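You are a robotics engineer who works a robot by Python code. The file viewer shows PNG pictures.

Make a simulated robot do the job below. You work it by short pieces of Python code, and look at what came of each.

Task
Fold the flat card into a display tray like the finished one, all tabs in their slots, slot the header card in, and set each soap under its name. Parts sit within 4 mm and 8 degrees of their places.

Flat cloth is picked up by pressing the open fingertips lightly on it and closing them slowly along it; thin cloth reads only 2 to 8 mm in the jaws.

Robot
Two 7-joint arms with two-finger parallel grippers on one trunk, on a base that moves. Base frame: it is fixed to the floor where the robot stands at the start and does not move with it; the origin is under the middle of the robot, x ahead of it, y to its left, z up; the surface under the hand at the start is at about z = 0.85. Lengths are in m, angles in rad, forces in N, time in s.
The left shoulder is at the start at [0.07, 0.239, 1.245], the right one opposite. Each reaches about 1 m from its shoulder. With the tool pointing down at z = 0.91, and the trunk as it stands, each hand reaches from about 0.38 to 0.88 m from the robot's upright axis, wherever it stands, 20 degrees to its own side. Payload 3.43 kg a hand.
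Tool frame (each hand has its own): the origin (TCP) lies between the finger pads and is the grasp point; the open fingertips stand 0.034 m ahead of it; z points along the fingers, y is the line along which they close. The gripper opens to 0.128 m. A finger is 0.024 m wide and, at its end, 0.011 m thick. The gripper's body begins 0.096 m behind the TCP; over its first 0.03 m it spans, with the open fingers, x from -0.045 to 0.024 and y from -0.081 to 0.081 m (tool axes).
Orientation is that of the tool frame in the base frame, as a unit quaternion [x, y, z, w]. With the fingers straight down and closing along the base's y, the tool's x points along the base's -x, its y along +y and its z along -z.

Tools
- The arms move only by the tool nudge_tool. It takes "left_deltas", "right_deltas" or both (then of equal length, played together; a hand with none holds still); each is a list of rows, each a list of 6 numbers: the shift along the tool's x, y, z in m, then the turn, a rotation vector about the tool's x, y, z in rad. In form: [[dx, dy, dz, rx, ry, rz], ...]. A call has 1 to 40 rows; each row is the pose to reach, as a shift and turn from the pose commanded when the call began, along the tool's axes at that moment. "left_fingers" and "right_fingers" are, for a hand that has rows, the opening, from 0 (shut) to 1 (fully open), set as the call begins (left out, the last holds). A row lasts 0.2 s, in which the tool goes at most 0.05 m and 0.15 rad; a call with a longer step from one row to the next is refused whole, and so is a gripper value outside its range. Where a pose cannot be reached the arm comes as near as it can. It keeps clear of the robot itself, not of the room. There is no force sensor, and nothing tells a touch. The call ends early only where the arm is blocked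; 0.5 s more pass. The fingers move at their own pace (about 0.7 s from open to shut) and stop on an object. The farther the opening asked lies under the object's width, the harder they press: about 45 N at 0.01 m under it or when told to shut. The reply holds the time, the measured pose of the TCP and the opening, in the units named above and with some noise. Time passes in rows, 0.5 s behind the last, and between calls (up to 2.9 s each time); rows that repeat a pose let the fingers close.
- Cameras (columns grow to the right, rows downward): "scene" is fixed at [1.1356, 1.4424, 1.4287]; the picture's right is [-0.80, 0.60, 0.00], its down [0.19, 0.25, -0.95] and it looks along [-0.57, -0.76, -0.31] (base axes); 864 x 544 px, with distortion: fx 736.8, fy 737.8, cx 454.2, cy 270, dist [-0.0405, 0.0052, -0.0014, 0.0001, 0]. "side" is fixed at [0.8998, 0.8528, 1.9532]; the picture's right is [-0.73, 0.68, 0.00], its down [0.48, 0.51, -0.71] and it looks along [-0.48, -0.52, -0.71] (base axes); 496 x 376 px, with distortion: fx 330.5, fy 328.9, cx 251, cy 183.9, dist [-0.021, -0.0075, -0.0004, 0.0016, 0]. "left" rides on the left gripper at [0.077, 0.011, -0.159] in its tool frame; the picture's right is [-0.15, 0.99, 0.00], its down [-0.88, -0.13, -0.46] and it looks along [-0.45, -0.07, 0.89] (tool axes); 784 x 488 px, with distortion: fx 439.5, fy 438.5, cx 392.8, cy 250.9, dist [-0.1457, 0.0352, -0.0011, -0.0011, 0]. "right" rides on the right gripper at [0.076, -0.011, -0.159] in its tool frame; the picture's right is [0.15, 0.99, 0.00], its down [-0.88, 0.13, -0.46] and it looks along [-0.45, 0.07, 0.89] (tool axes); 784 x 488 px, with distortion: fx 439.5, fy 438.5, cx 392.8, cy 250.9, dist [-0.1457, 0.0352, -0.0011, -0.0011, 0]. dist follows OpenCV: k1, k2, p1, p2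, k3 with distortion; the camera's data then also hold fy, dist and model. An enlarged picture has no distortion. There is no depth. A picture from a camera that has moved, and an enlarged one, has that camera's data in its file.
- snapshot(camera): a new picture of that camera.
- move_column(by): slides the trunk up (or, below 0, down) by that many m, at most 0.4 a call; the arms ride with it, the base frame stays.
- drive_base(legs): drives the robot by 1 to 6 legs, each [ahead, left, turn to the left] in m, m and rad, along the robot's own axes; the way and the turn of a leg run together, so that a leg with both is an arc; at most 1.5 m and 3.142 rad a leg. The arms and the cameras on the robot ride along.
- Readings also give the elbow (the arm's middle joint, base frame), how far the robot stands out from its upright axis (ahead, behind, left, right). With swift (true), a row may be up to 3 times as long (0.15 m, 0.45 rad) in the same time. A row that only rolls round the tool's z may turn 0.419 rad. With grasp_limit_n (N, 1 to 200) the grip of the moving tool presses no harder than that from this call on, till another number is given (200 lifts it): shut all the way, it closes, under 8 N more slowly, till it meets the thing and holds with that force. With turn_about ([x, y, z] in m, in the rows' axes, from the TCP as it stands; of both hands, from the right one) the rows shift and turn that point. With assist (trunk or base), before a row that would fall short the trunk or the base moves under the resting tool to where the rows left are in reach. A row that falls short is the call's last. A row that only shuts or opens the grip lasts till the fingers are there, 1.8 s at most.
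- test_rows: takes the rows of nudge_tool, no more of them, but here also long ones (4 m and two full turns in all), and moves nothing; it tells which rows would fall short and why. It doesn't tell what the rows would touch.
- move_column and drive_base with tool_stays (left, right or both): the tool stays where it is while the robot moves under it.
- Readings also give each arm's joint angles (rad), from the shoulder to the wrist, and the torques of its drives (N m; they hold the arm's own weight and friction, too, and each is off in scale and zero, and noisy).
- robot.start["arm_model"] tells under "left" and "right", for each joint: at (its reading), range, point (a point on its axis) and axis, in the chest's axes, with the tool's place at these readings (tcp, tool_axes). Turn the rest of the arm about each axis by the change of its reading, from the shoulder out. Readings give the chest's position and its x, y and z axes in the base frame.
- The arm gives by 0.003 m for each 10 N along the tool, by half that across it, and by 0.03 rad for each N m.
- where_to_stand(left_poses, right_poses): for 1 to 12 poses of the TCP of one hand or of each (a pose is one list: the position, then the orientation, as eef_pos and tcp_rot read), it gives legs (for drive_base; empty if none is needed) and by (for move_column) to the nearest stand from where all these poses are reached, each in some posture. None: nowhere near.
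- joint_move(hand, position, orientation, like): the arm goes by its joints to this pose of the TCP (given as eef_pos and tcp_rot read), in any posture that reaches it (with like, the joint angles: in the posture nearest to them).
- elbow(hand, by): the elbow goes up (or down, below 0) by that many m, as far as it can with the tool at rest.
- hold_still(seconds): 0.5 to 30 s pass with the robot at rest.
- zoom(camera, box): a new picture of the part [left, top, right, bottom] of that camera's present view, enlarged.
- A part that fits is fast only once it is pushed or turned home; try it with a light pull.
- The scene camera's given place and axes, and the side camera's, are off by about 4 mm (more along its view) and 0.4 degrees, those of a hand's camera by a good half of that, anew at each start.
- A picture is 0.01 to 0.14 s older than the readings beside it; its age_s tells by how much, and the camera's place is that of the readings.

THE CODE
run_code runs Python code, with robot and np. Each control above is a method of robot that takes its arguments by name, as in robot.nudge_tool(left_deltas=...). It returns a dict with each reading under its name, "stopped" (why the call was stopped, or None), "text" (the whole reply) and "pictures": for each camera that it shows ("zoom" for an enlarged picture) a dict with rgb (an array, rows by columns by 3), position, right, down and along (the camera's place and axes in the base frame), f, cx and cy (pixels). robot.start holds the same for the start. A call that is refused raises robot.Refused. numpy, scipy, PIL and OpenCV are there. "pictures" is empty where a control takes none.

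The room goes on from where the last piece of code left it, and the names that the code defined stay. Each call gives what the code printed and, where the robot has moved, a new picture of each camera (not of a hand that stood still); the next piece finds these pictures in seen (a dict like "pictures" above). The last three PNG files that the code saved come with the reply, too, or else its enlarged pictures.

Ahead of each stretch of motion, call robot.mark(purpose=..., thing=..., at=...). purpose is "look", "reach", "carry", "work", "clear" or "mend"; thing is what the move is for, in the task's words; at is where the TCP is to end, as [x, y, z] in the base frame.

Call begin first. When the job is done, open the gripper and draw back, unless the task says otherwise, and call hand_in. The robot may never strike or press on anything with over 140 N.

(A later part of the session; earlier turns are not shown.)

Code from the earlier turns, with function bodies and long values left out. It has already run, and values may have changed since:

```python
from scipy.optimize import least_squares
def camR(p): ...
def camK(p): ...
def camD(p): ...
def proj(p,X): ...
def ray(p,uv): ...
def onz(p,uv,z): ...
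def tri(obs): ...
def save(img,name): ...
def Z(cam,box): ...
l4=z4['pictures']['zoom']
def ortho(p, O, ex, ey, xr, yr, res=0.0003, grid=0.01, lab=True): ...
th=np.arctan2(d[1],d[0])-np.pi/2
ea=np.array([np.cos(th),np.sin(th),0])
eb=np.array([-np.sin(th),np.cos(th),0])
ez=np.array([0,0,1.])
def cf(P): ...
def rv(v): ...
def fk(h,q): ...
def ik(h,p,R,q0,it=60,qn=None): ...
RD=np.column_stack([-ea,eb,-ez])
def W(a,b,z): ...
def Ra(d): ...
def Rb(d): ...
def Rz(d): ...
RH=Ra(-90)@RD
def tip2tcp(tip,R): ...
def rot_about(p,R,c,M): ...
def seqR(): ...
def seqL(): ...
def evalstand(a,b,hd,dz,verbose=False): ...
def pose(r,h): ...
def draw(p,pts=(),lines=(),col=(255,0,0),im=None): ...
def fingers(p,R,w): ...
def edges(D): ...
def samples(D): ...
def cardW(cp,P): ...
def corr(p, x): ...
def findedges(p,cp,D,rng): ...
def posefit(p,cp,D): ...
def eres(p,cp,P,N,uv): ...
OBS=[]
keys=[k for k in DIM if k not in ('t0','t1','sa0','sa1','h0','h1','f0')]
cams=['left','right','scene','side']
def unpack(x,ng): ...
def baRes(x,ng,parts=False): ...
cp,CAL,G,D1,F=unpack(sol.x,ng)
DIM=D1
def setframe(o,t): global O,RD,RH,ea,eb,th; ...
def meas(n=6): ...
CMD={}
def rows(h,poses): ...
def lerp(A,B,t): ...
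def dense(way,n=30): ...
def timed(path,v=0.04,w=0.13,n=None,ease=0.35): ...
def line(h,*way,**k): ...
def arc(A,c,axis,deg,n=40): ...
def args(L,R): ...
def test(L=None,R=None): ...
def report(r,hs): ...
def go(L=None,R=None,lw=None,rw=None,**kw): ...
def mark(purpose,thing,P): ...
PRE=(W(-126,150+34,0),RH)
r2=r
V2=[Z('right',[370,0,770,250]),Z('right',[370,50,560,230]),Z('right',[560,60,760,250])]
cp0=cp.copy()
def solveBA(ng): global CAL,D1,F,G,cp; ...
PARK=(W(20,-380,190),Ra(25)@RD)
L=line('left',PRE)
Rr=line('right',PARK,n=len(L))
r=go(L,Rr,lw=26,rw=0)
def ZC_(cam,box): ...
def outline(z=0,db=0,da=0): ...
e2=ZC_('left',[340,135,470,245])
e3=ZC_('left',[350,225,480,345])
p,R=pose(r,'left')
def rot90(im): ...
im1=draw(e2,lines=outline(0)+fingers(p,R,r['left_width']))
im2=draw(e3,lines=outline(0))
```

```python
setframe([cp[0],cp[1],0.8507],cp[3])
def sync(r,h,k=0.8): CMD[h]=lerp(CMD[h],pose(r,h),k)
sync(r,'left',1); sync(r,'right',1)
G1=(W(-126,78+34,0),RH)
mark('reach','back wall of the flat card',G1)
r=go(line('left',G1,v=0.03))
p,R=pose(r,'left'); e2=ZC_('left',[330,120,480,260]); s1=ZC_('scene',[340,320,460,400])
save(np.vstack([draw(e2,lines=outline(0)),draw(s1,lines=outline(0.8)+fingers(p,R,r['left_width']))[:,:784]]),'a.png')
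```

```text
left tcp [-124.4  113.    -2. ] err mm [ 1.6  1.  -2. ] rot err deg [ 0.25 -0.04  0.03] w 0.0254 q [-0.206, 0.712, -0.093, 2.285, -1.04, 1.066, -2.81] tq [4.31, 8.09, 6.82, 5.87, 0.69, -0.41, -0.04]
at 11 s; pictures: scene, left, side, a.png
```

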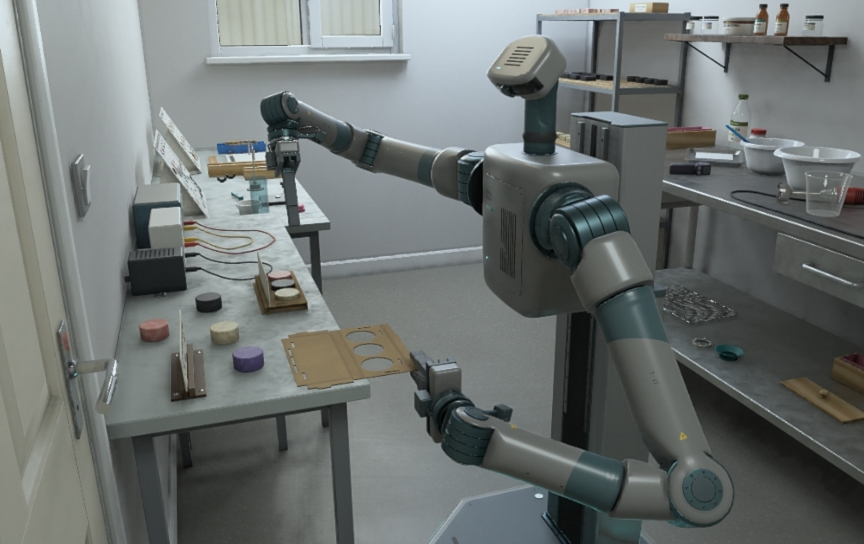

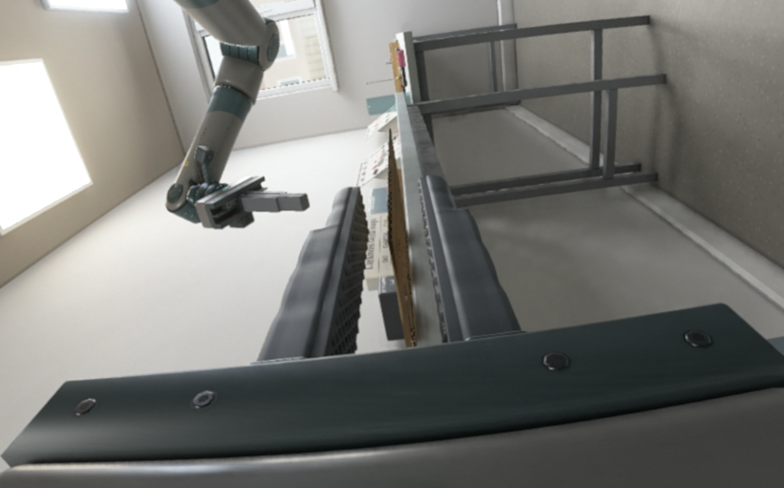

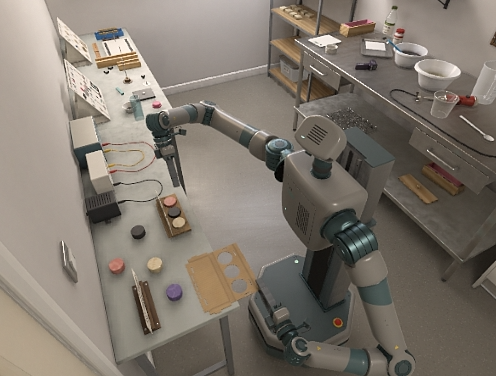

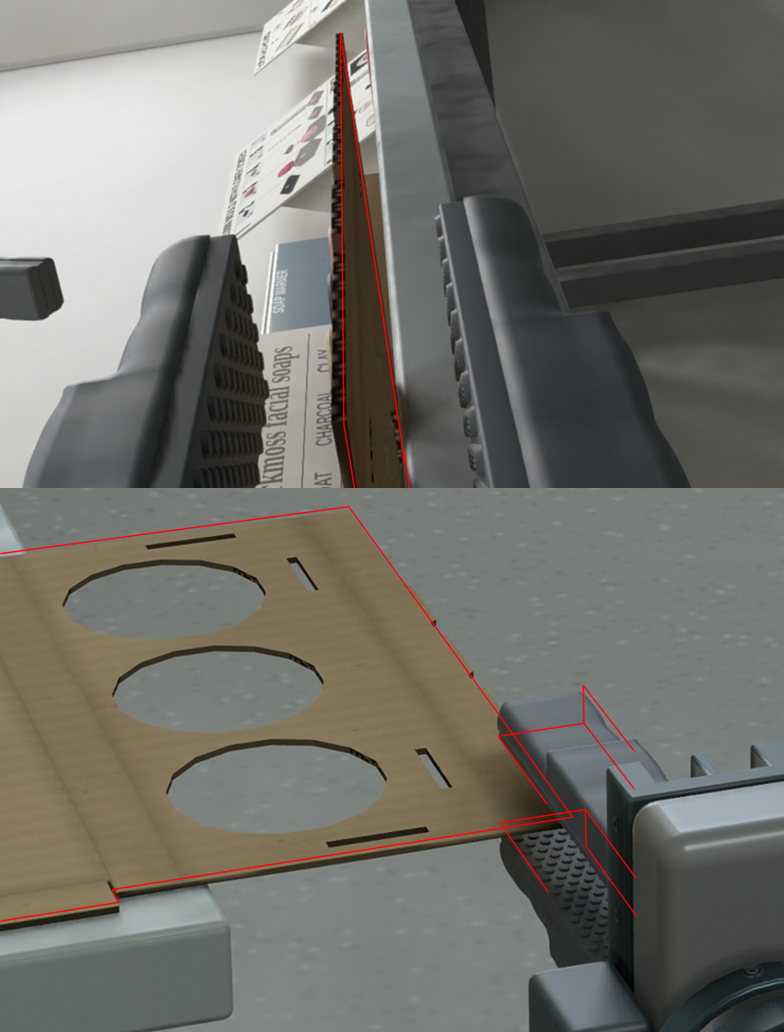

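```python
sync(r,'left',1)
G1=(W(-126,78+34,0.5),RH)
mark('reach','back wall of the flat card',G1)
r=go([G1]*4,lw=0,grasp_limit_n=30)
p,R=pose(r,'left'); e2=ZC_('left',[330,120,480,260]); s1=ZC_('scene',[340,320,460,400])
save(np.vstack([draw(e2,lines=outline(0)),draw(s1,lines=outline(0.8)+fingers(p,R,r['left_width']))[:,:784]]),'a.png')
```

```text
left tcp [-126.4  111.7    1.8] err mm [-0.4 -0.3  1.3] rot err deg [-0.04  0.24 -0.3 ] w 0.001 q [-0.201, 0.712, -0.096, 2.29, -1.035, 1.066, -2.801] tq [4.88, 8.22, 6.08, 6.27, 0.75, -0.35, -0.02]
at 12 s; pictures: scene, left, side, a.png
```

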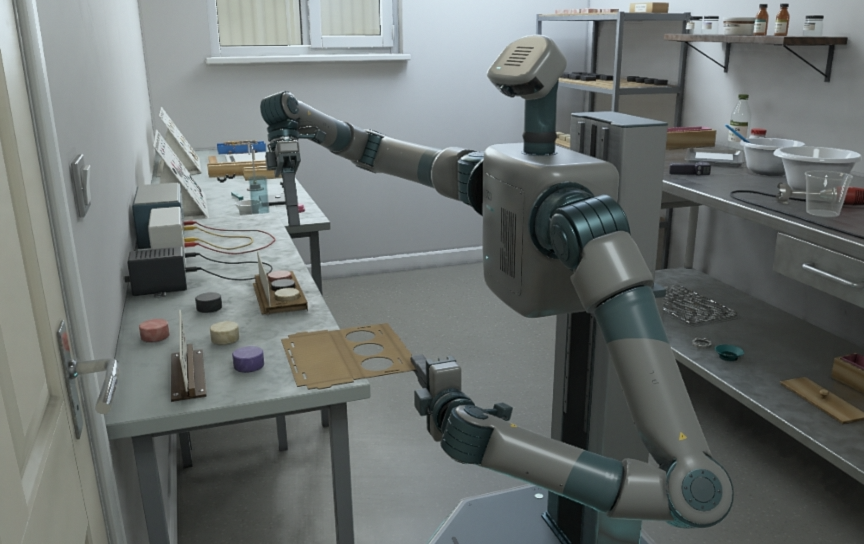

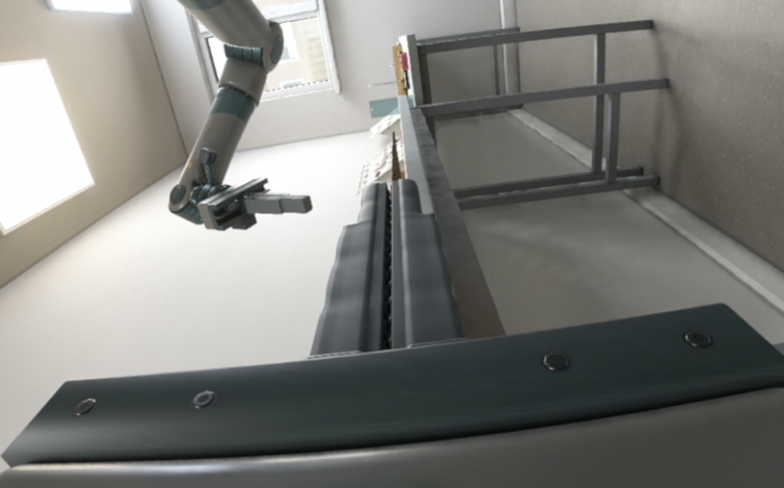

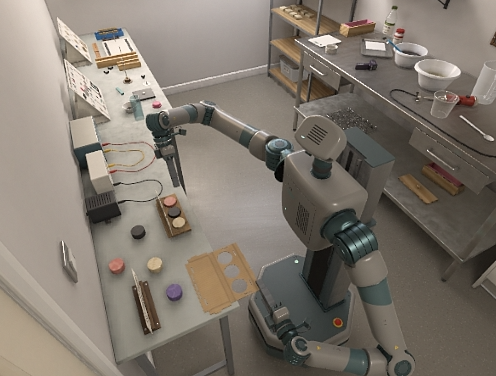

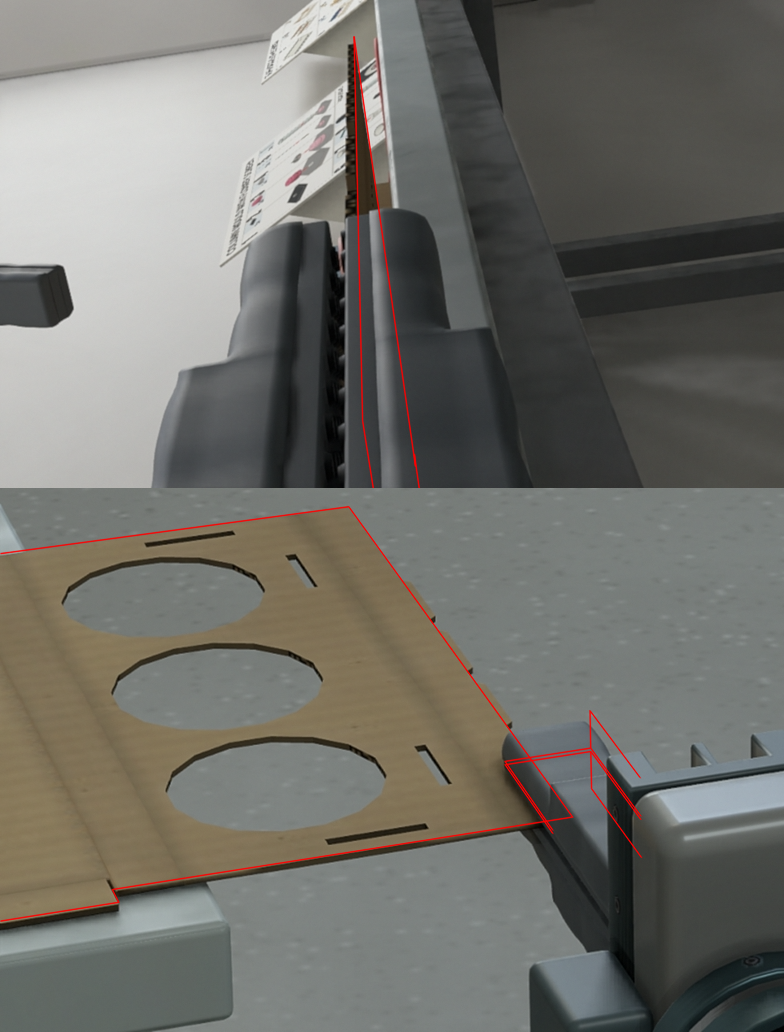

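```python
lcal=corr(l4,CAL['left'])
for uv in [(646,262),(627,380),(611,487),(625,256),(100,178),(0,160)]: print(uv,cf(onz(lcal,uv,0.849)).round(1))
SH=55
A=(CMD['left'][0]+eb*SH/1000,RH)
c3=W(-106.7,0,0)
P=arc(A,c3,eb,100)
L=line('left',A,v=0.02)+timed(P,w=0.14)
print(len(L)); test(L)
```

```text
(646, 262) [-26.7 135.   -1.7]
(627, 380) [ 40.5 136.2  -1.7]
(611, 487) [110.7 138.2  -1.7]
(625, 256) [-28.1 123.3  -1.7]
(100, 178) [ -27.8 -147.8   -1.7]
(0, 160) [ -29.2 -196.4   -1.7]
18
every row is in reach
at 12 s; pictures: scene, side
```

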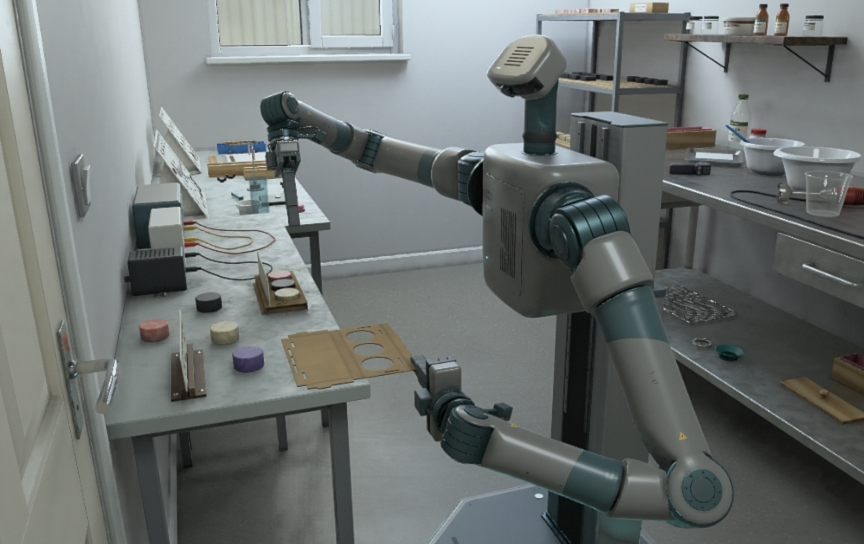

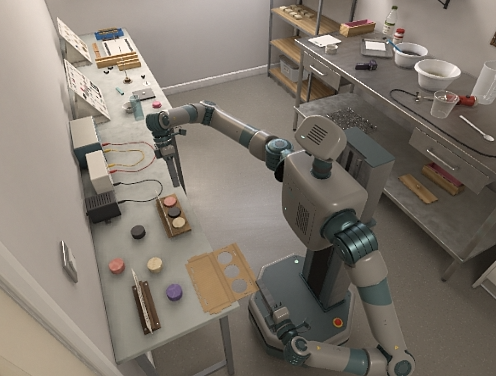

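```python
SH=56
A=(CMD['left'][0]+eb*SH/1000,RH); P=arc(A,c3,eb,100)
L=line('left',A,v=0.02)+timed(P,w=0.14)
mark('work','back wall of the flat card',L[-1])
r=go(L); BW0=A
p,R=pose(r,'left'); e2=ZC_('left',[280,60,520,300]); s1=ZC_('scene',[280,310,450,420])
save(np.vstack([e2['rgb'],draw(s1,lines=outline(0.8,SH))[:,:784]]),'a.png')
```

```text
left tcp [-103.9  166.4   20.3] err mm [-1.  -1.6  1.4] rot err deg [-0.45 -0.38 -0.12] w 0.001 q [-0.148, 1.058, -0.237, 2.211, -0.639, 0.908, -1.395] tq [5.25, 11.67, 8.64, 3.73, 0.47, -0.01, 0.03]
at 16 s; pictures: scene, left, side, a.png
```

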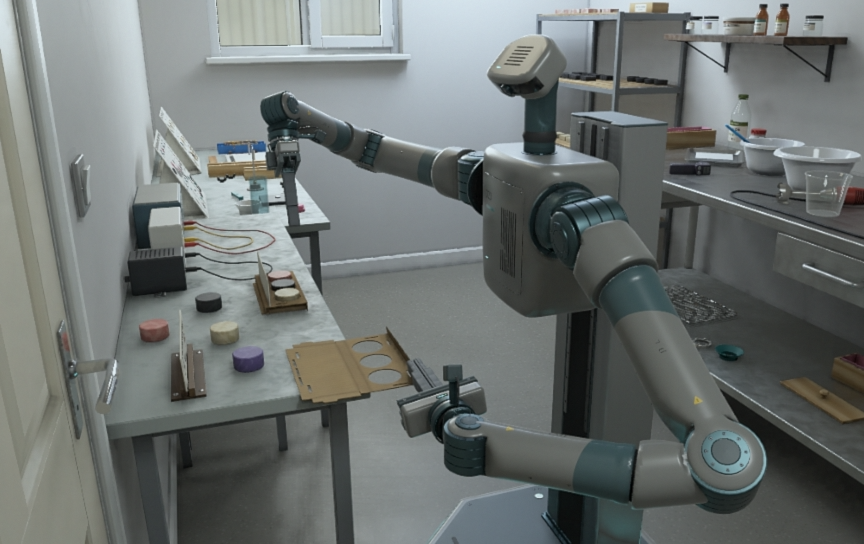

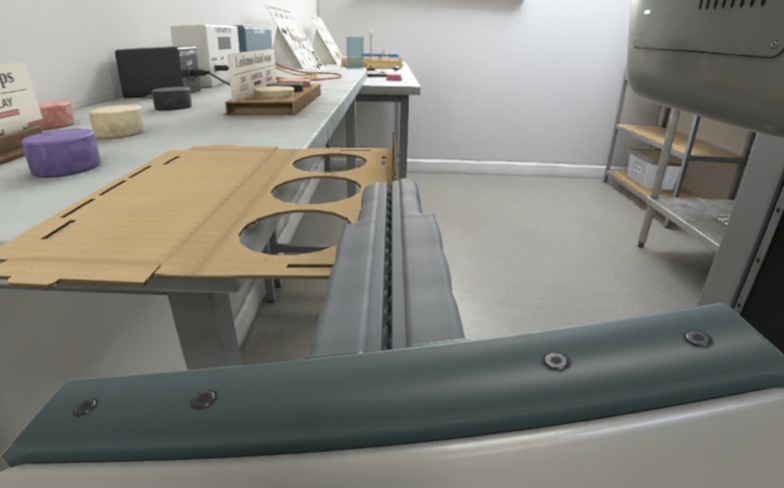

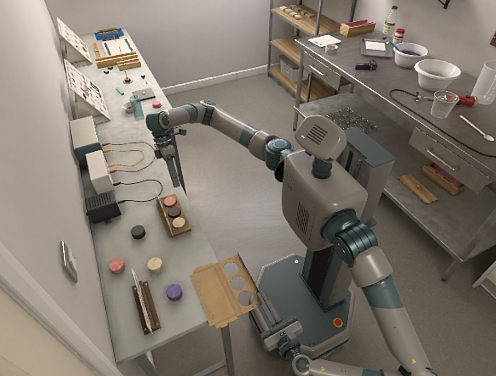

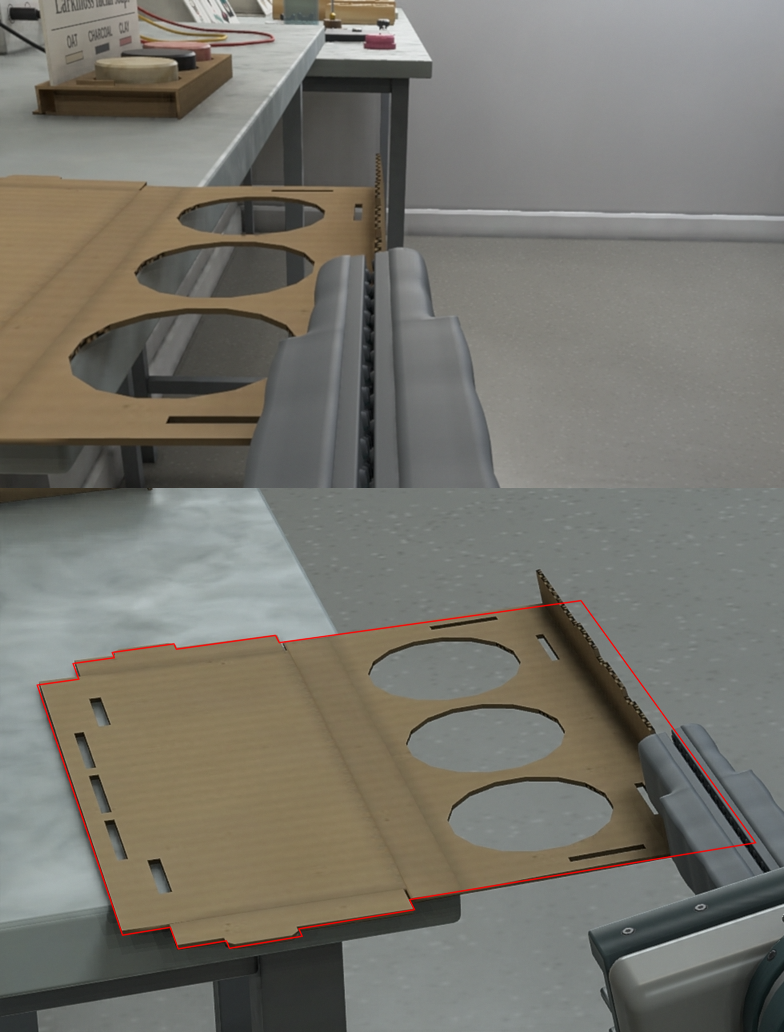

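```python
def BW(d): return rot_about(BW0[0],BW0[1],c3,Rb(d))
mark('work','back wall of the flat card',BW(92))
r=go([BW(96),BW(92)],lw=16)
p,R=pose(r,'left'); e2=ZC_('left',[335,115,465,245]); s1=ZC_('scene',[360,315,450,400])
def wall(d,db=SH,da=0): return [[W(-106.7+da-l*np.cos(np.radians(d)),b+db,l*np.sin(np.radians(d))) for l,b in [(0,-113.2),(15.7,-113.2),(15.7,113.2),(0,113.2)]]]
save(np.vstack([np.hstack([e2['rgb'],draw(e2,lines=wall(90))]),np.hstack([s1['rgb'][:,:784],draw(s1,lines=wall(90))[:,:784]])]),'a.png')
```

```text
left tcp [-106.   167.1   19.5] err mm [-0.5 -0.9  0.2] rot err deg [-0.19  0.06 -0.16] w 0.0159 q [-0.171, 1.033, -0.197, 2.215, -0.672, 0.929, -1.494] tq [5.79, 10.82, 9.33, 4.42, 0.64, 0.06, -0.06]
at 17 s; pictures: scene, left, side, a.png
```

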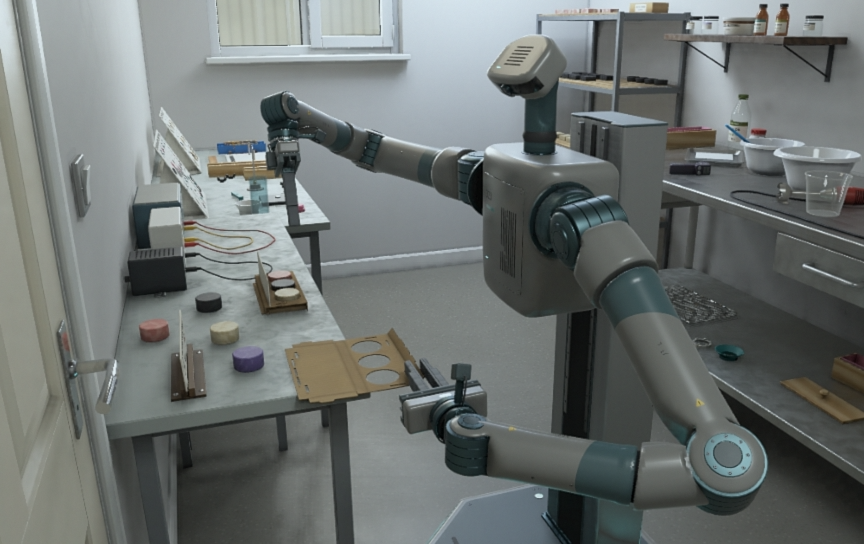

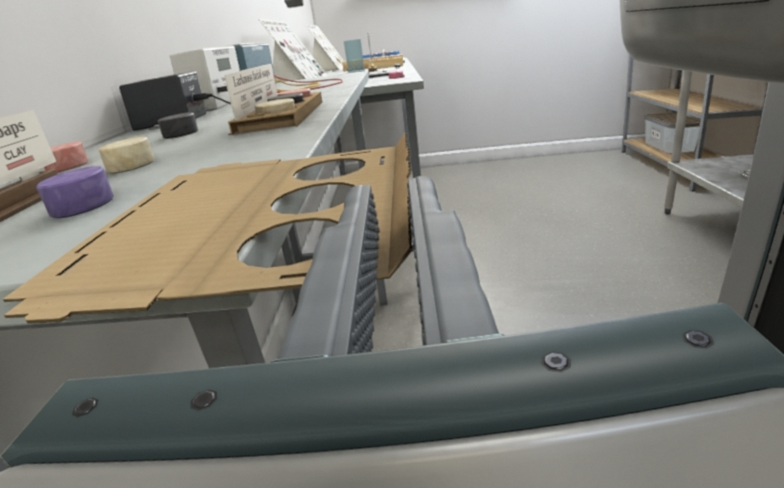

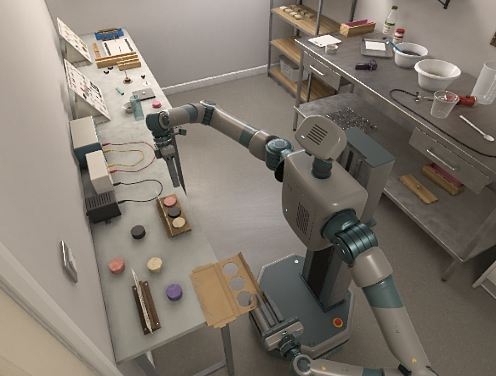

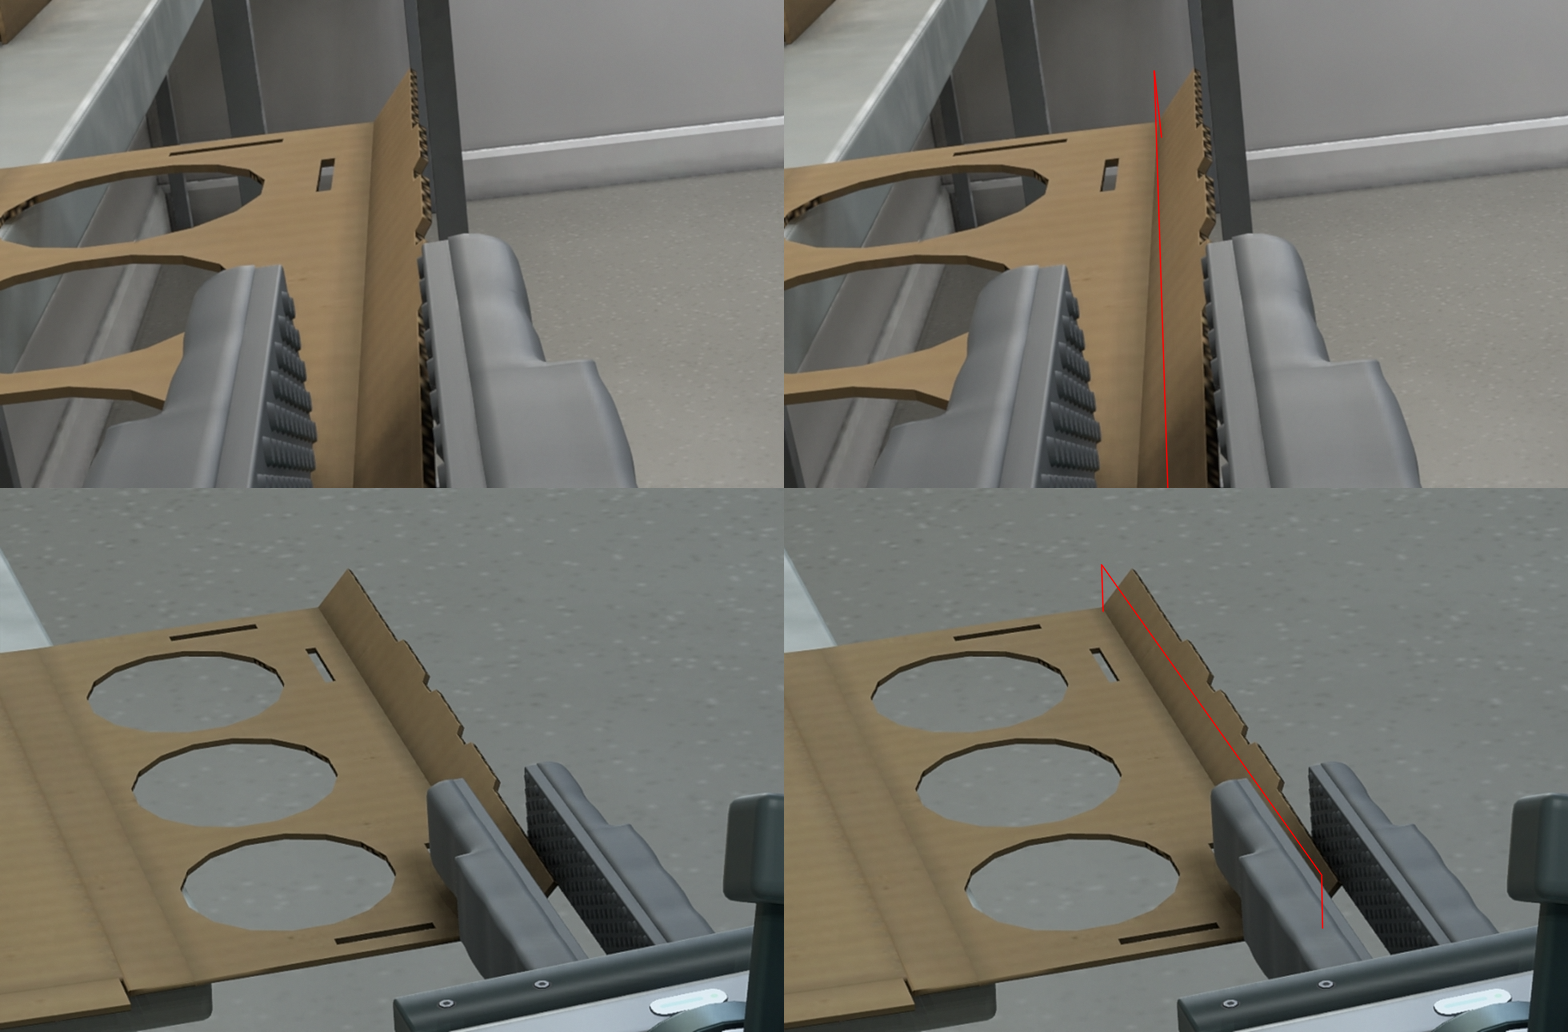

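```python
def onplane(p,uv,X0,n):
    d=ray(p,uv); return p['position']+d*((X0-p['position'])@n)/(d@n)
def onb(p,uv,b): return cf(onplane(p,uv,W(0,b,0),eb))
def ona(p,uv,a): return cf(onplane(p,uv,W(a,0,0),ea))
e4=ZC_('left',[365,120,445,170]); s4=ZC_('scene',[375,320,415,345])
save(np.vstack([e4['rgb'],s4['rgb'][:,:784]]),'a.png')
for p,u0,u1 in ((e2,(372,123),(411,70)),(s1,(319,119),(348,82))):
    A_,B_=onb(p,u0,-113.2+SH),onb(p,u1,-113.2+SH); d=B_-A_; print(A_,B_,np.hypot(d[0],d[2]),np.degrees(np.arctan2(d[2],-d[0])))
```

```text
[-105.8727  -57.2       3.4634] [-116.2427  -57.2      14.6724] 15.270138707490934 47.22641967566943
[-106.8565  -57.2       1.3877] [-116.4424  -57.2      12.3944] 14.595846345733804 48.94680590935739
at 17 s; pictures: a.png
```

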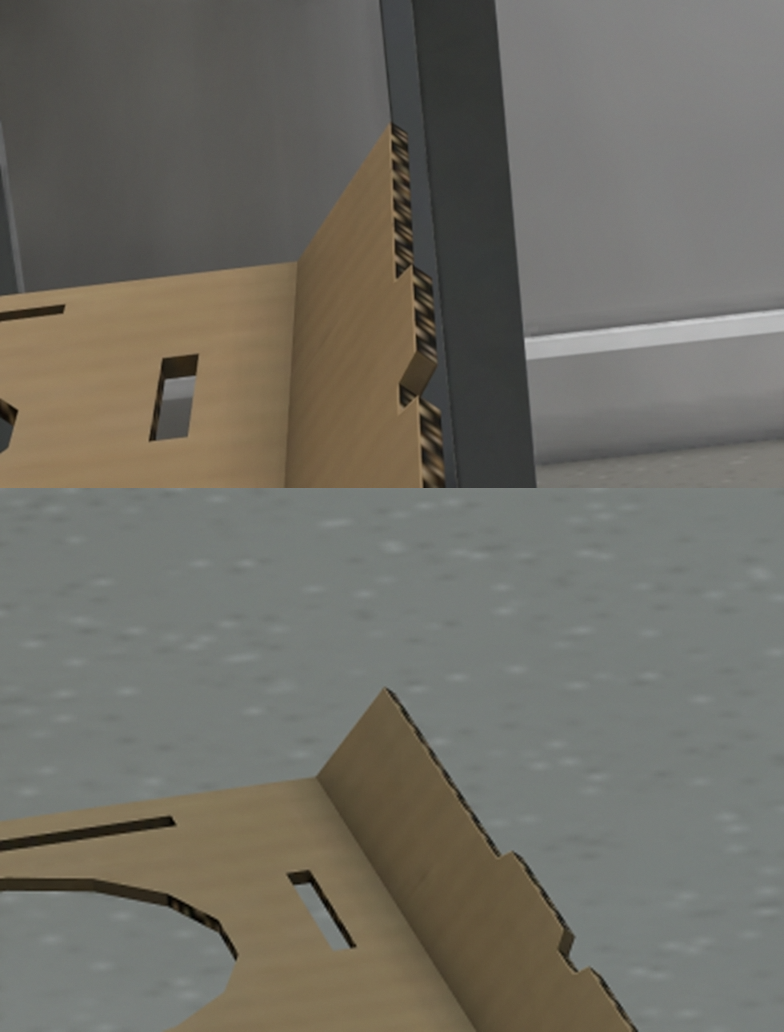

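```python
sync(r,'left',0.7)
p0,R0=CMD['left']
way=[(p0+eb*0.045,R0),(W(-85,192+34,14),Rb(70)@RH),(W(-30,198+34,5),Rb(35)@RH),(W(25,196+34,0),Rb(5)@RH),(W(40,188+34,0),RH)]
L=line('left',*way); print(len(L)); test(L)
G2=(W(40,139.5+34,0),RH)
mark('reach','base of the flat card',G2)
r=go(L,lw=26)
e2=ZC_('left',[320,100,490,270]); s1=ZC_('scene',[275,315,435,420]); s2=ZC_('side',[180,240,275,335]); s3=ZC_('right',[540,0,760,230])
save(np.vstack([np.hstack([draw(e2,lines=outline(0,SH)),draw(s3,lines=outline(0.8,SH))]),np.hstack([draw(s1,lines=outline(0.8,SH)+wall(48))[:,:784],np.pad(draw(s2,lines=outline(0.8,SH)),((0,544-s2['rgb'].shape[0]),(0,784-496),(0,0)))])]),'a.png')
```

```text
16
every row is in reach
left tcp [ 39.9 220.6   1.1] err mm [-0.1 -1.4  1.1] rot err deg [-0.12  0.23 -0.29] w 0.0258 q [0.192, 0.628, -0.002, 1.735, -0.944, 1.475, -2.819] tq [10.91, 8.69, 7.61, 5.18, 0.74, -0.41, 0.0]
at 21 s; pictures: scene, left, side, a.png
```

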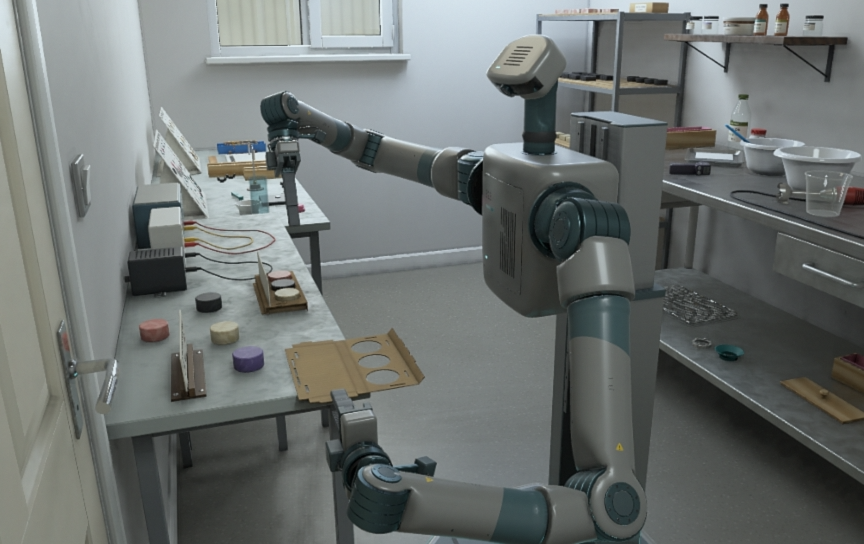

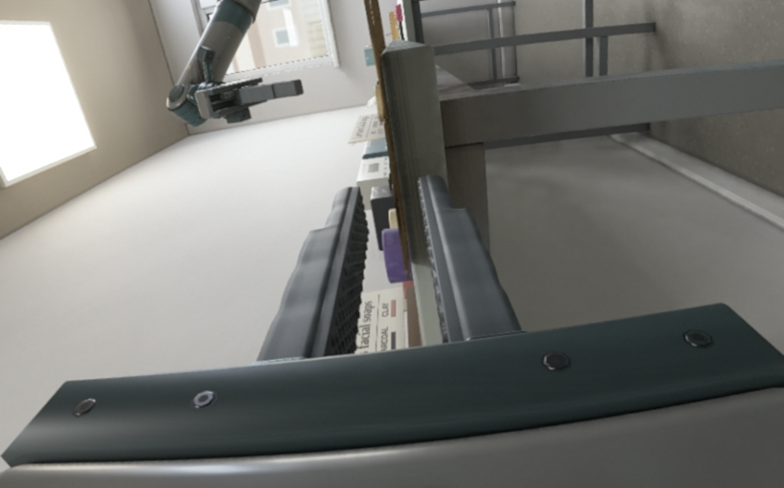

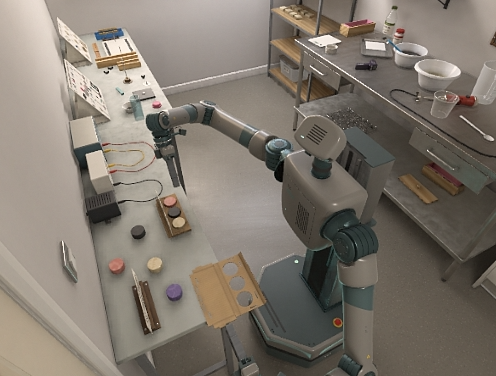

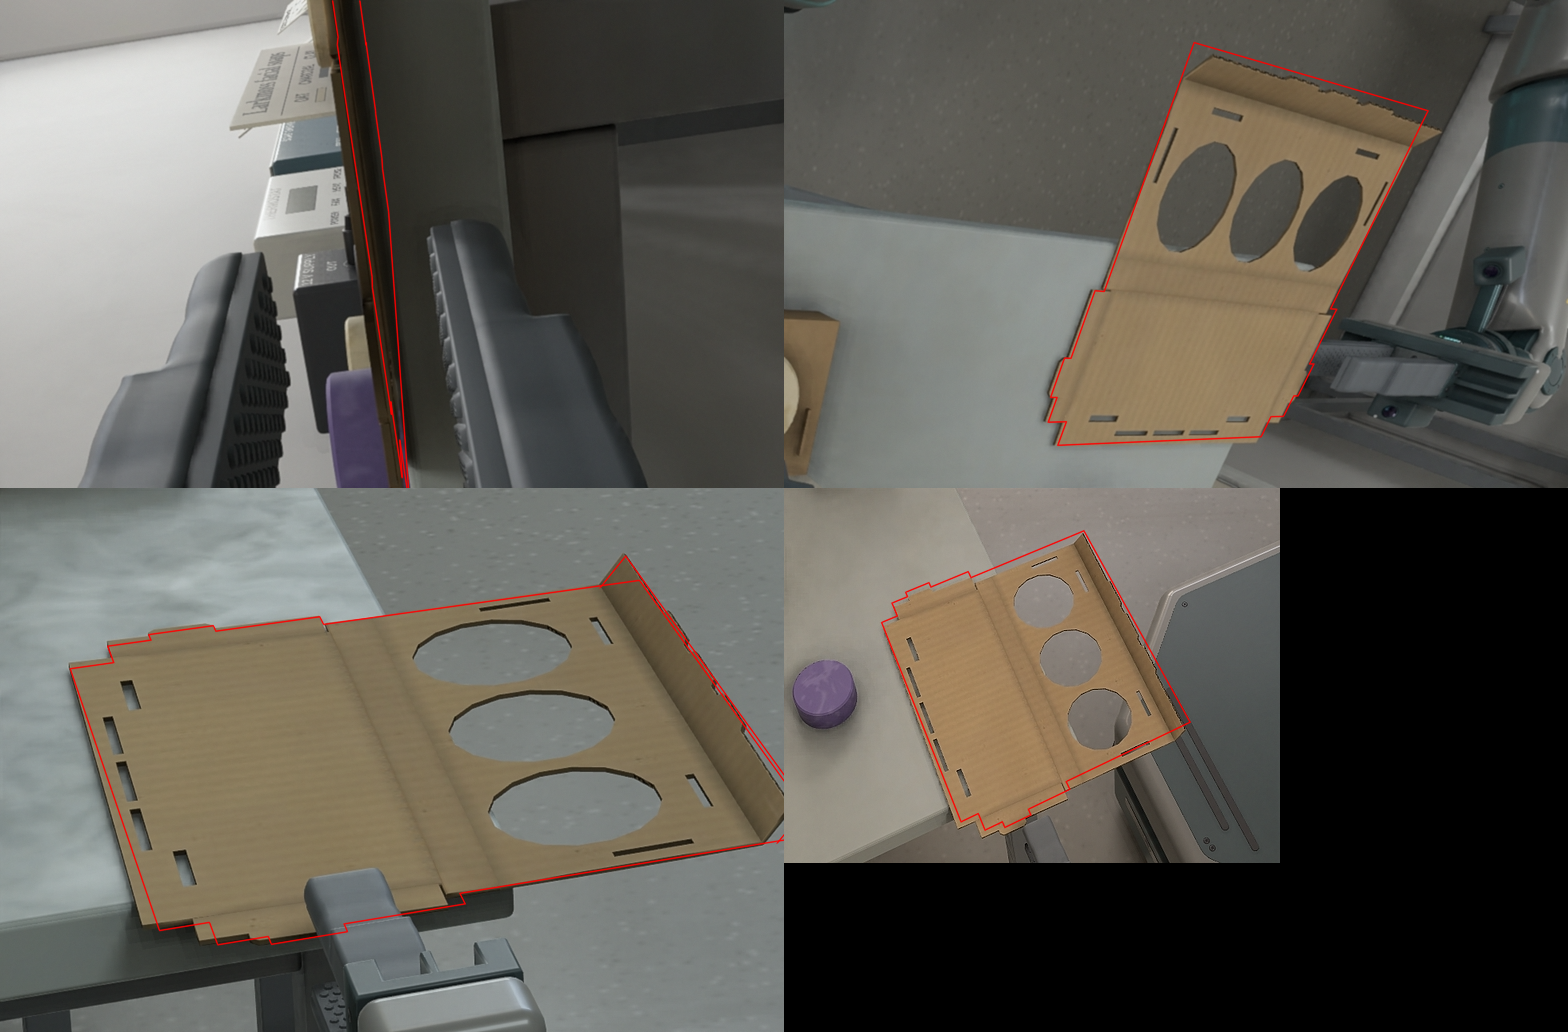

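```python
def track(ps,c0,mask=lambda P:np.ones(len(P),bool),rngs=(5,3,1.6,1.2)):
    # c0=(a,b,yaw deg) of the card in the work frame
    c=np.array(c0,float); P,N=samples(DIM); mk=mask(P)
    def cpx(c): return np.r_[W(c[0],c[1],0)[:2],0.8504,th+np.radians(c[2])]
    for rng in rngs:
        obs=[]
        for p in ps:
            ob=[o for o in findedges(p,cpx(c),DIM,rng) if mk[o[0]]]
            if ob: obs.append((p,np.array([o[0] for o in ob]),np.array([o[1] for o in ob])))
        f=lambda c: np.concatenate([eres(p,cpx(c),P[i],N[i],uv) for p,i,uv in obs])
        c=least_squares(f,c,loss='cauchy',f_scale=rng/4).x
    e=f(c); return c,len(e),float(np.median(np.abs(e)))
mk=lambda P:P[:,0]>-104
for ps in ([s1],[s3],[s1,s3]): print(track(ps,(2,55,-1.4),mk))
s5=ZC_('scene',[385,345,435,400]); save(s5['rgb'],'a.png')
```

```text
(array([ 2.0912, 51.0667, -1.2663]), 151, 0.08348778257839888)
(array([ 2.4919, 55.5669, -1.2313]), 166, 0.41382611773591016)
(array([ 2.2484, 55.565 , -1.2606]), 279, 0.27133351926668103)
at 21 s; pictures: a.png
```

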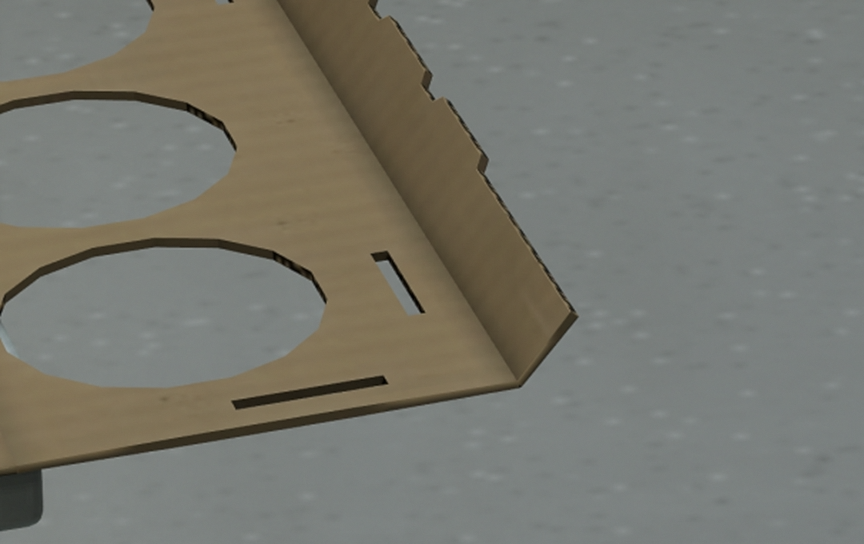

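```python
sync(r,'left',0.7)
def CP(c): return (W(c[0],c[1],0),Rz(c[2]))     # card pose as (origin, rotation in world)
def inC(C,a,b,z): return C[0]+C[1]@((a*ea+b*eb+z*ez)/1000)
C0=CP((2.1,52,-1.27))
G2=(inC(C0,40,88+34,0.2),C0[1]@RH); print(cf(G2[0]))
mark('reach','base of the flat card',G2)
r=go(line('left',G2,v=0.022))
sync(r,'left',0.6)
r=go([G2]*3,lw=0,grasp_limit_n=200)
s1=ZC_('scene',[275,315,435,420]); e2=ZC_('left',[320,40,490,210]); print(track([s1],(2,52,-1.3),mk))
save(np.vstack([s1['rgb'][:,:784],draw(e2,lines=outline(0,52,3))]),'a.png')
```

```text
[ 44.7942 173.0835   0.2   ]
left tcp [ 45.3 172.9  -0.2] err mm [ 0.6 -0.2 -0.4] rot err deg [ 0.02 -0.16  0.06] w 0.0258 q [0.222, 0.571, -0.068, 1.778, -1.012, 1.417, -2.787] tq [10.84, 8.12, 6.84, 5.73, 0.77, -0.48, -0.04]
left tcp [ 45.2 172.8   0.2] err mm [ 0.4 -0.3  0. ] rot err deg [-0.07 -0.09  0.15] w 0.0012 q [0.222, 0.572, -0.068, 1.78, -1.012, 1.417, -2.784] tq [11.15, 8.25, 6.65, 5.55, 0.51, -0.26, -0.07]
(array([ 2.2187, 50.41  , -1.2768]), 133, 0.07934482402949602)
at 23 s; pictures: scene, left, side, a.png
```

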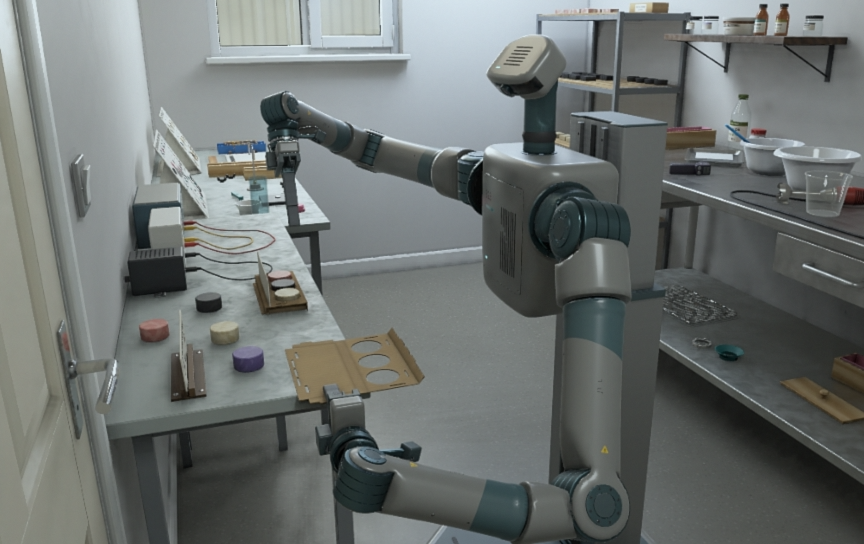

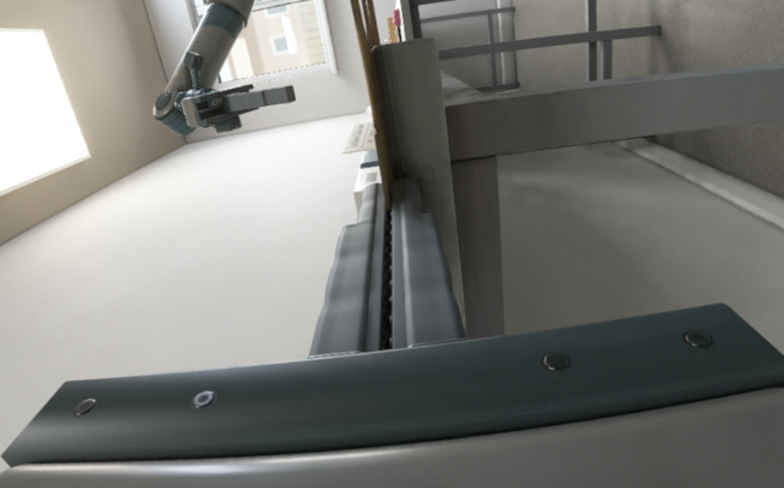

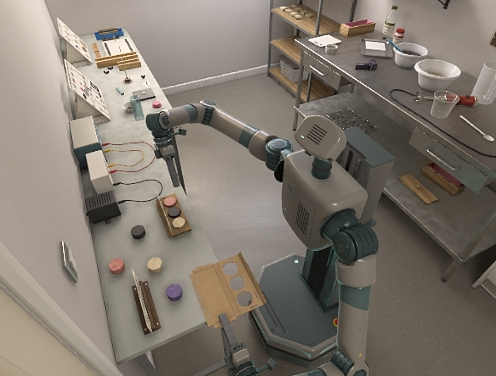

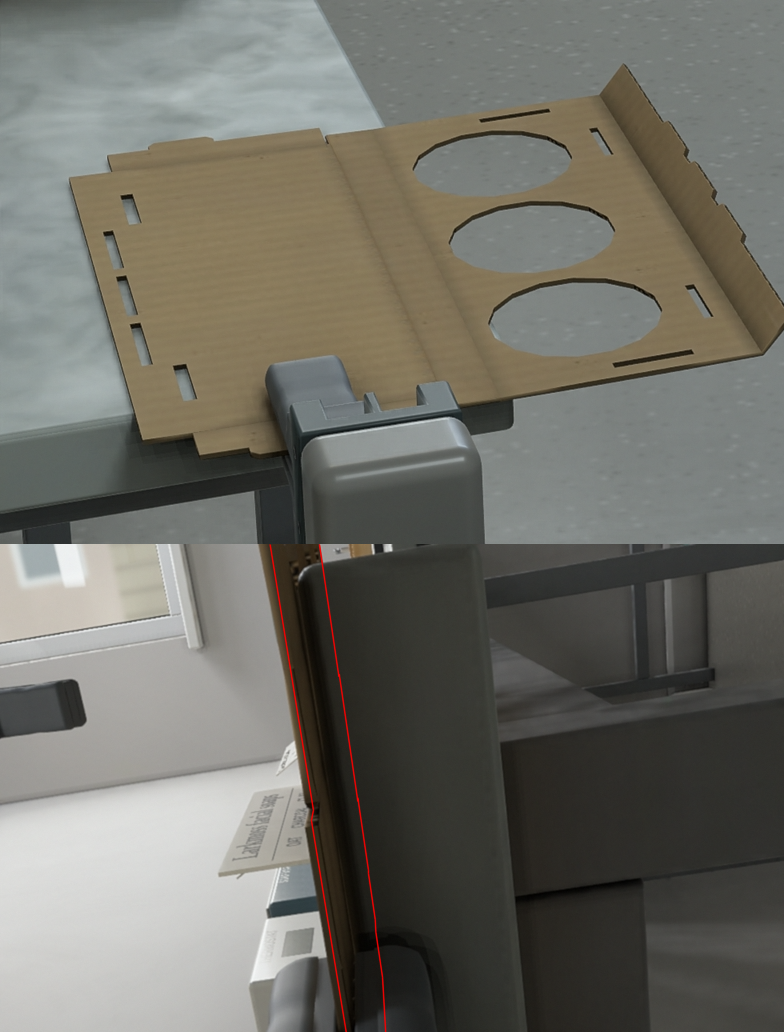

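```python
C0=CP((2.2,51.5,-1.27))
def rel(C,T): return (C[1].T@(T[0]-C[0]),C[1].T@T[1])
def app(C,G): return (C[0]+C[1]@G[0],C[1]@G[1])
GR=rel(C0,CMD['left'])
def swingpose(psi,a0,h,b0=51.5,yaw=0):
    C=CP((a0,b0,yaw)); c=inC(C,0,-105.2,0); p,R=rot_about(C[0],C[1],c,rv(C[1]@ea*np.radians(psi)))
    return app((p+ez*h/1000,R),GR)
path=[]
for psi in np.linspace(0,90,91):
    u=min(1,psi/10); u=u*(2-u)
    h=np.interp(psi,[0,10,40,90],[0,3.5,0,-0.5])
    path.append(swingpose(psi,2.2+(-31.5-2.2)*u,h,yaw=-1.27*(1-u)))
L=timed(path,v=0.032,w=0.12); print(len(L)); test(L)
```

```text
16
every row is in reach
at 23 s; pictures: scene, side
```

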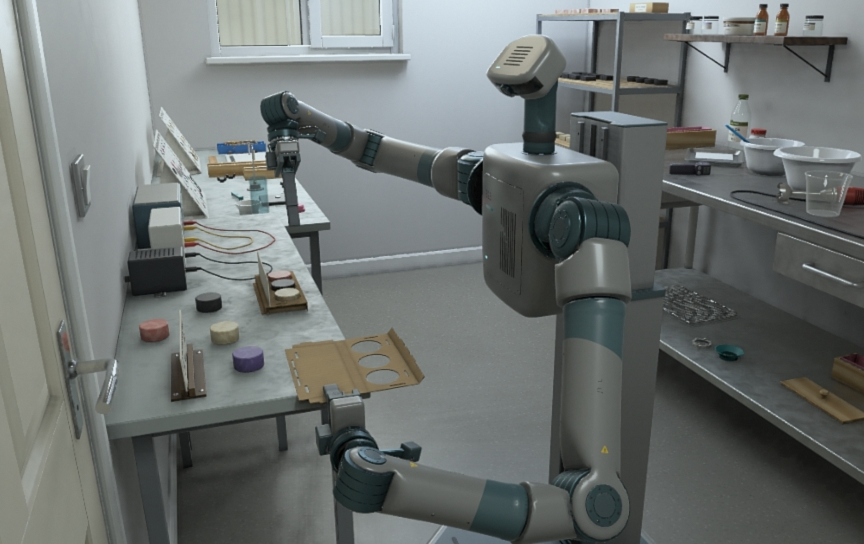

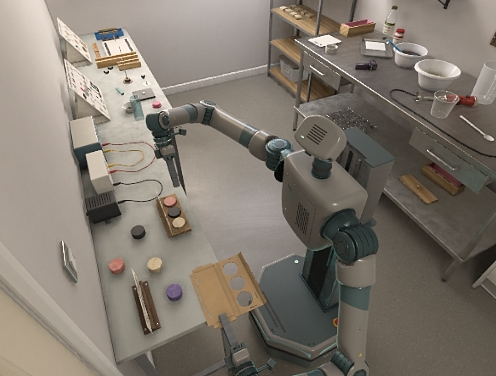

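```python
L=timed(path,n=21)
mark('work','right side flap of the flat card',L[-1])
r=go(L)
s1=ZC_('scene',[265,215,445,400]); s3=ZC_('right',[540,30,780,240])
save(np.vstack([s1['rgb'][:,:784],s3['rgb']]),'a.png')
```

```text
left tcp [  9.9 -53.  226.6] err mm [ 1.6  0.9 -0.6] rot err deg [-0.02  0.11  0.07] w 0.0012 q [1.906, 0.222, -1.379, 1.84, -1.182, 1.726, -1.457] tq [17.75, 1.06, 11.24, -3.2, -0.31, 0.1, -0.11]
at 28 s; pictures: scene, left, side, a.png
```

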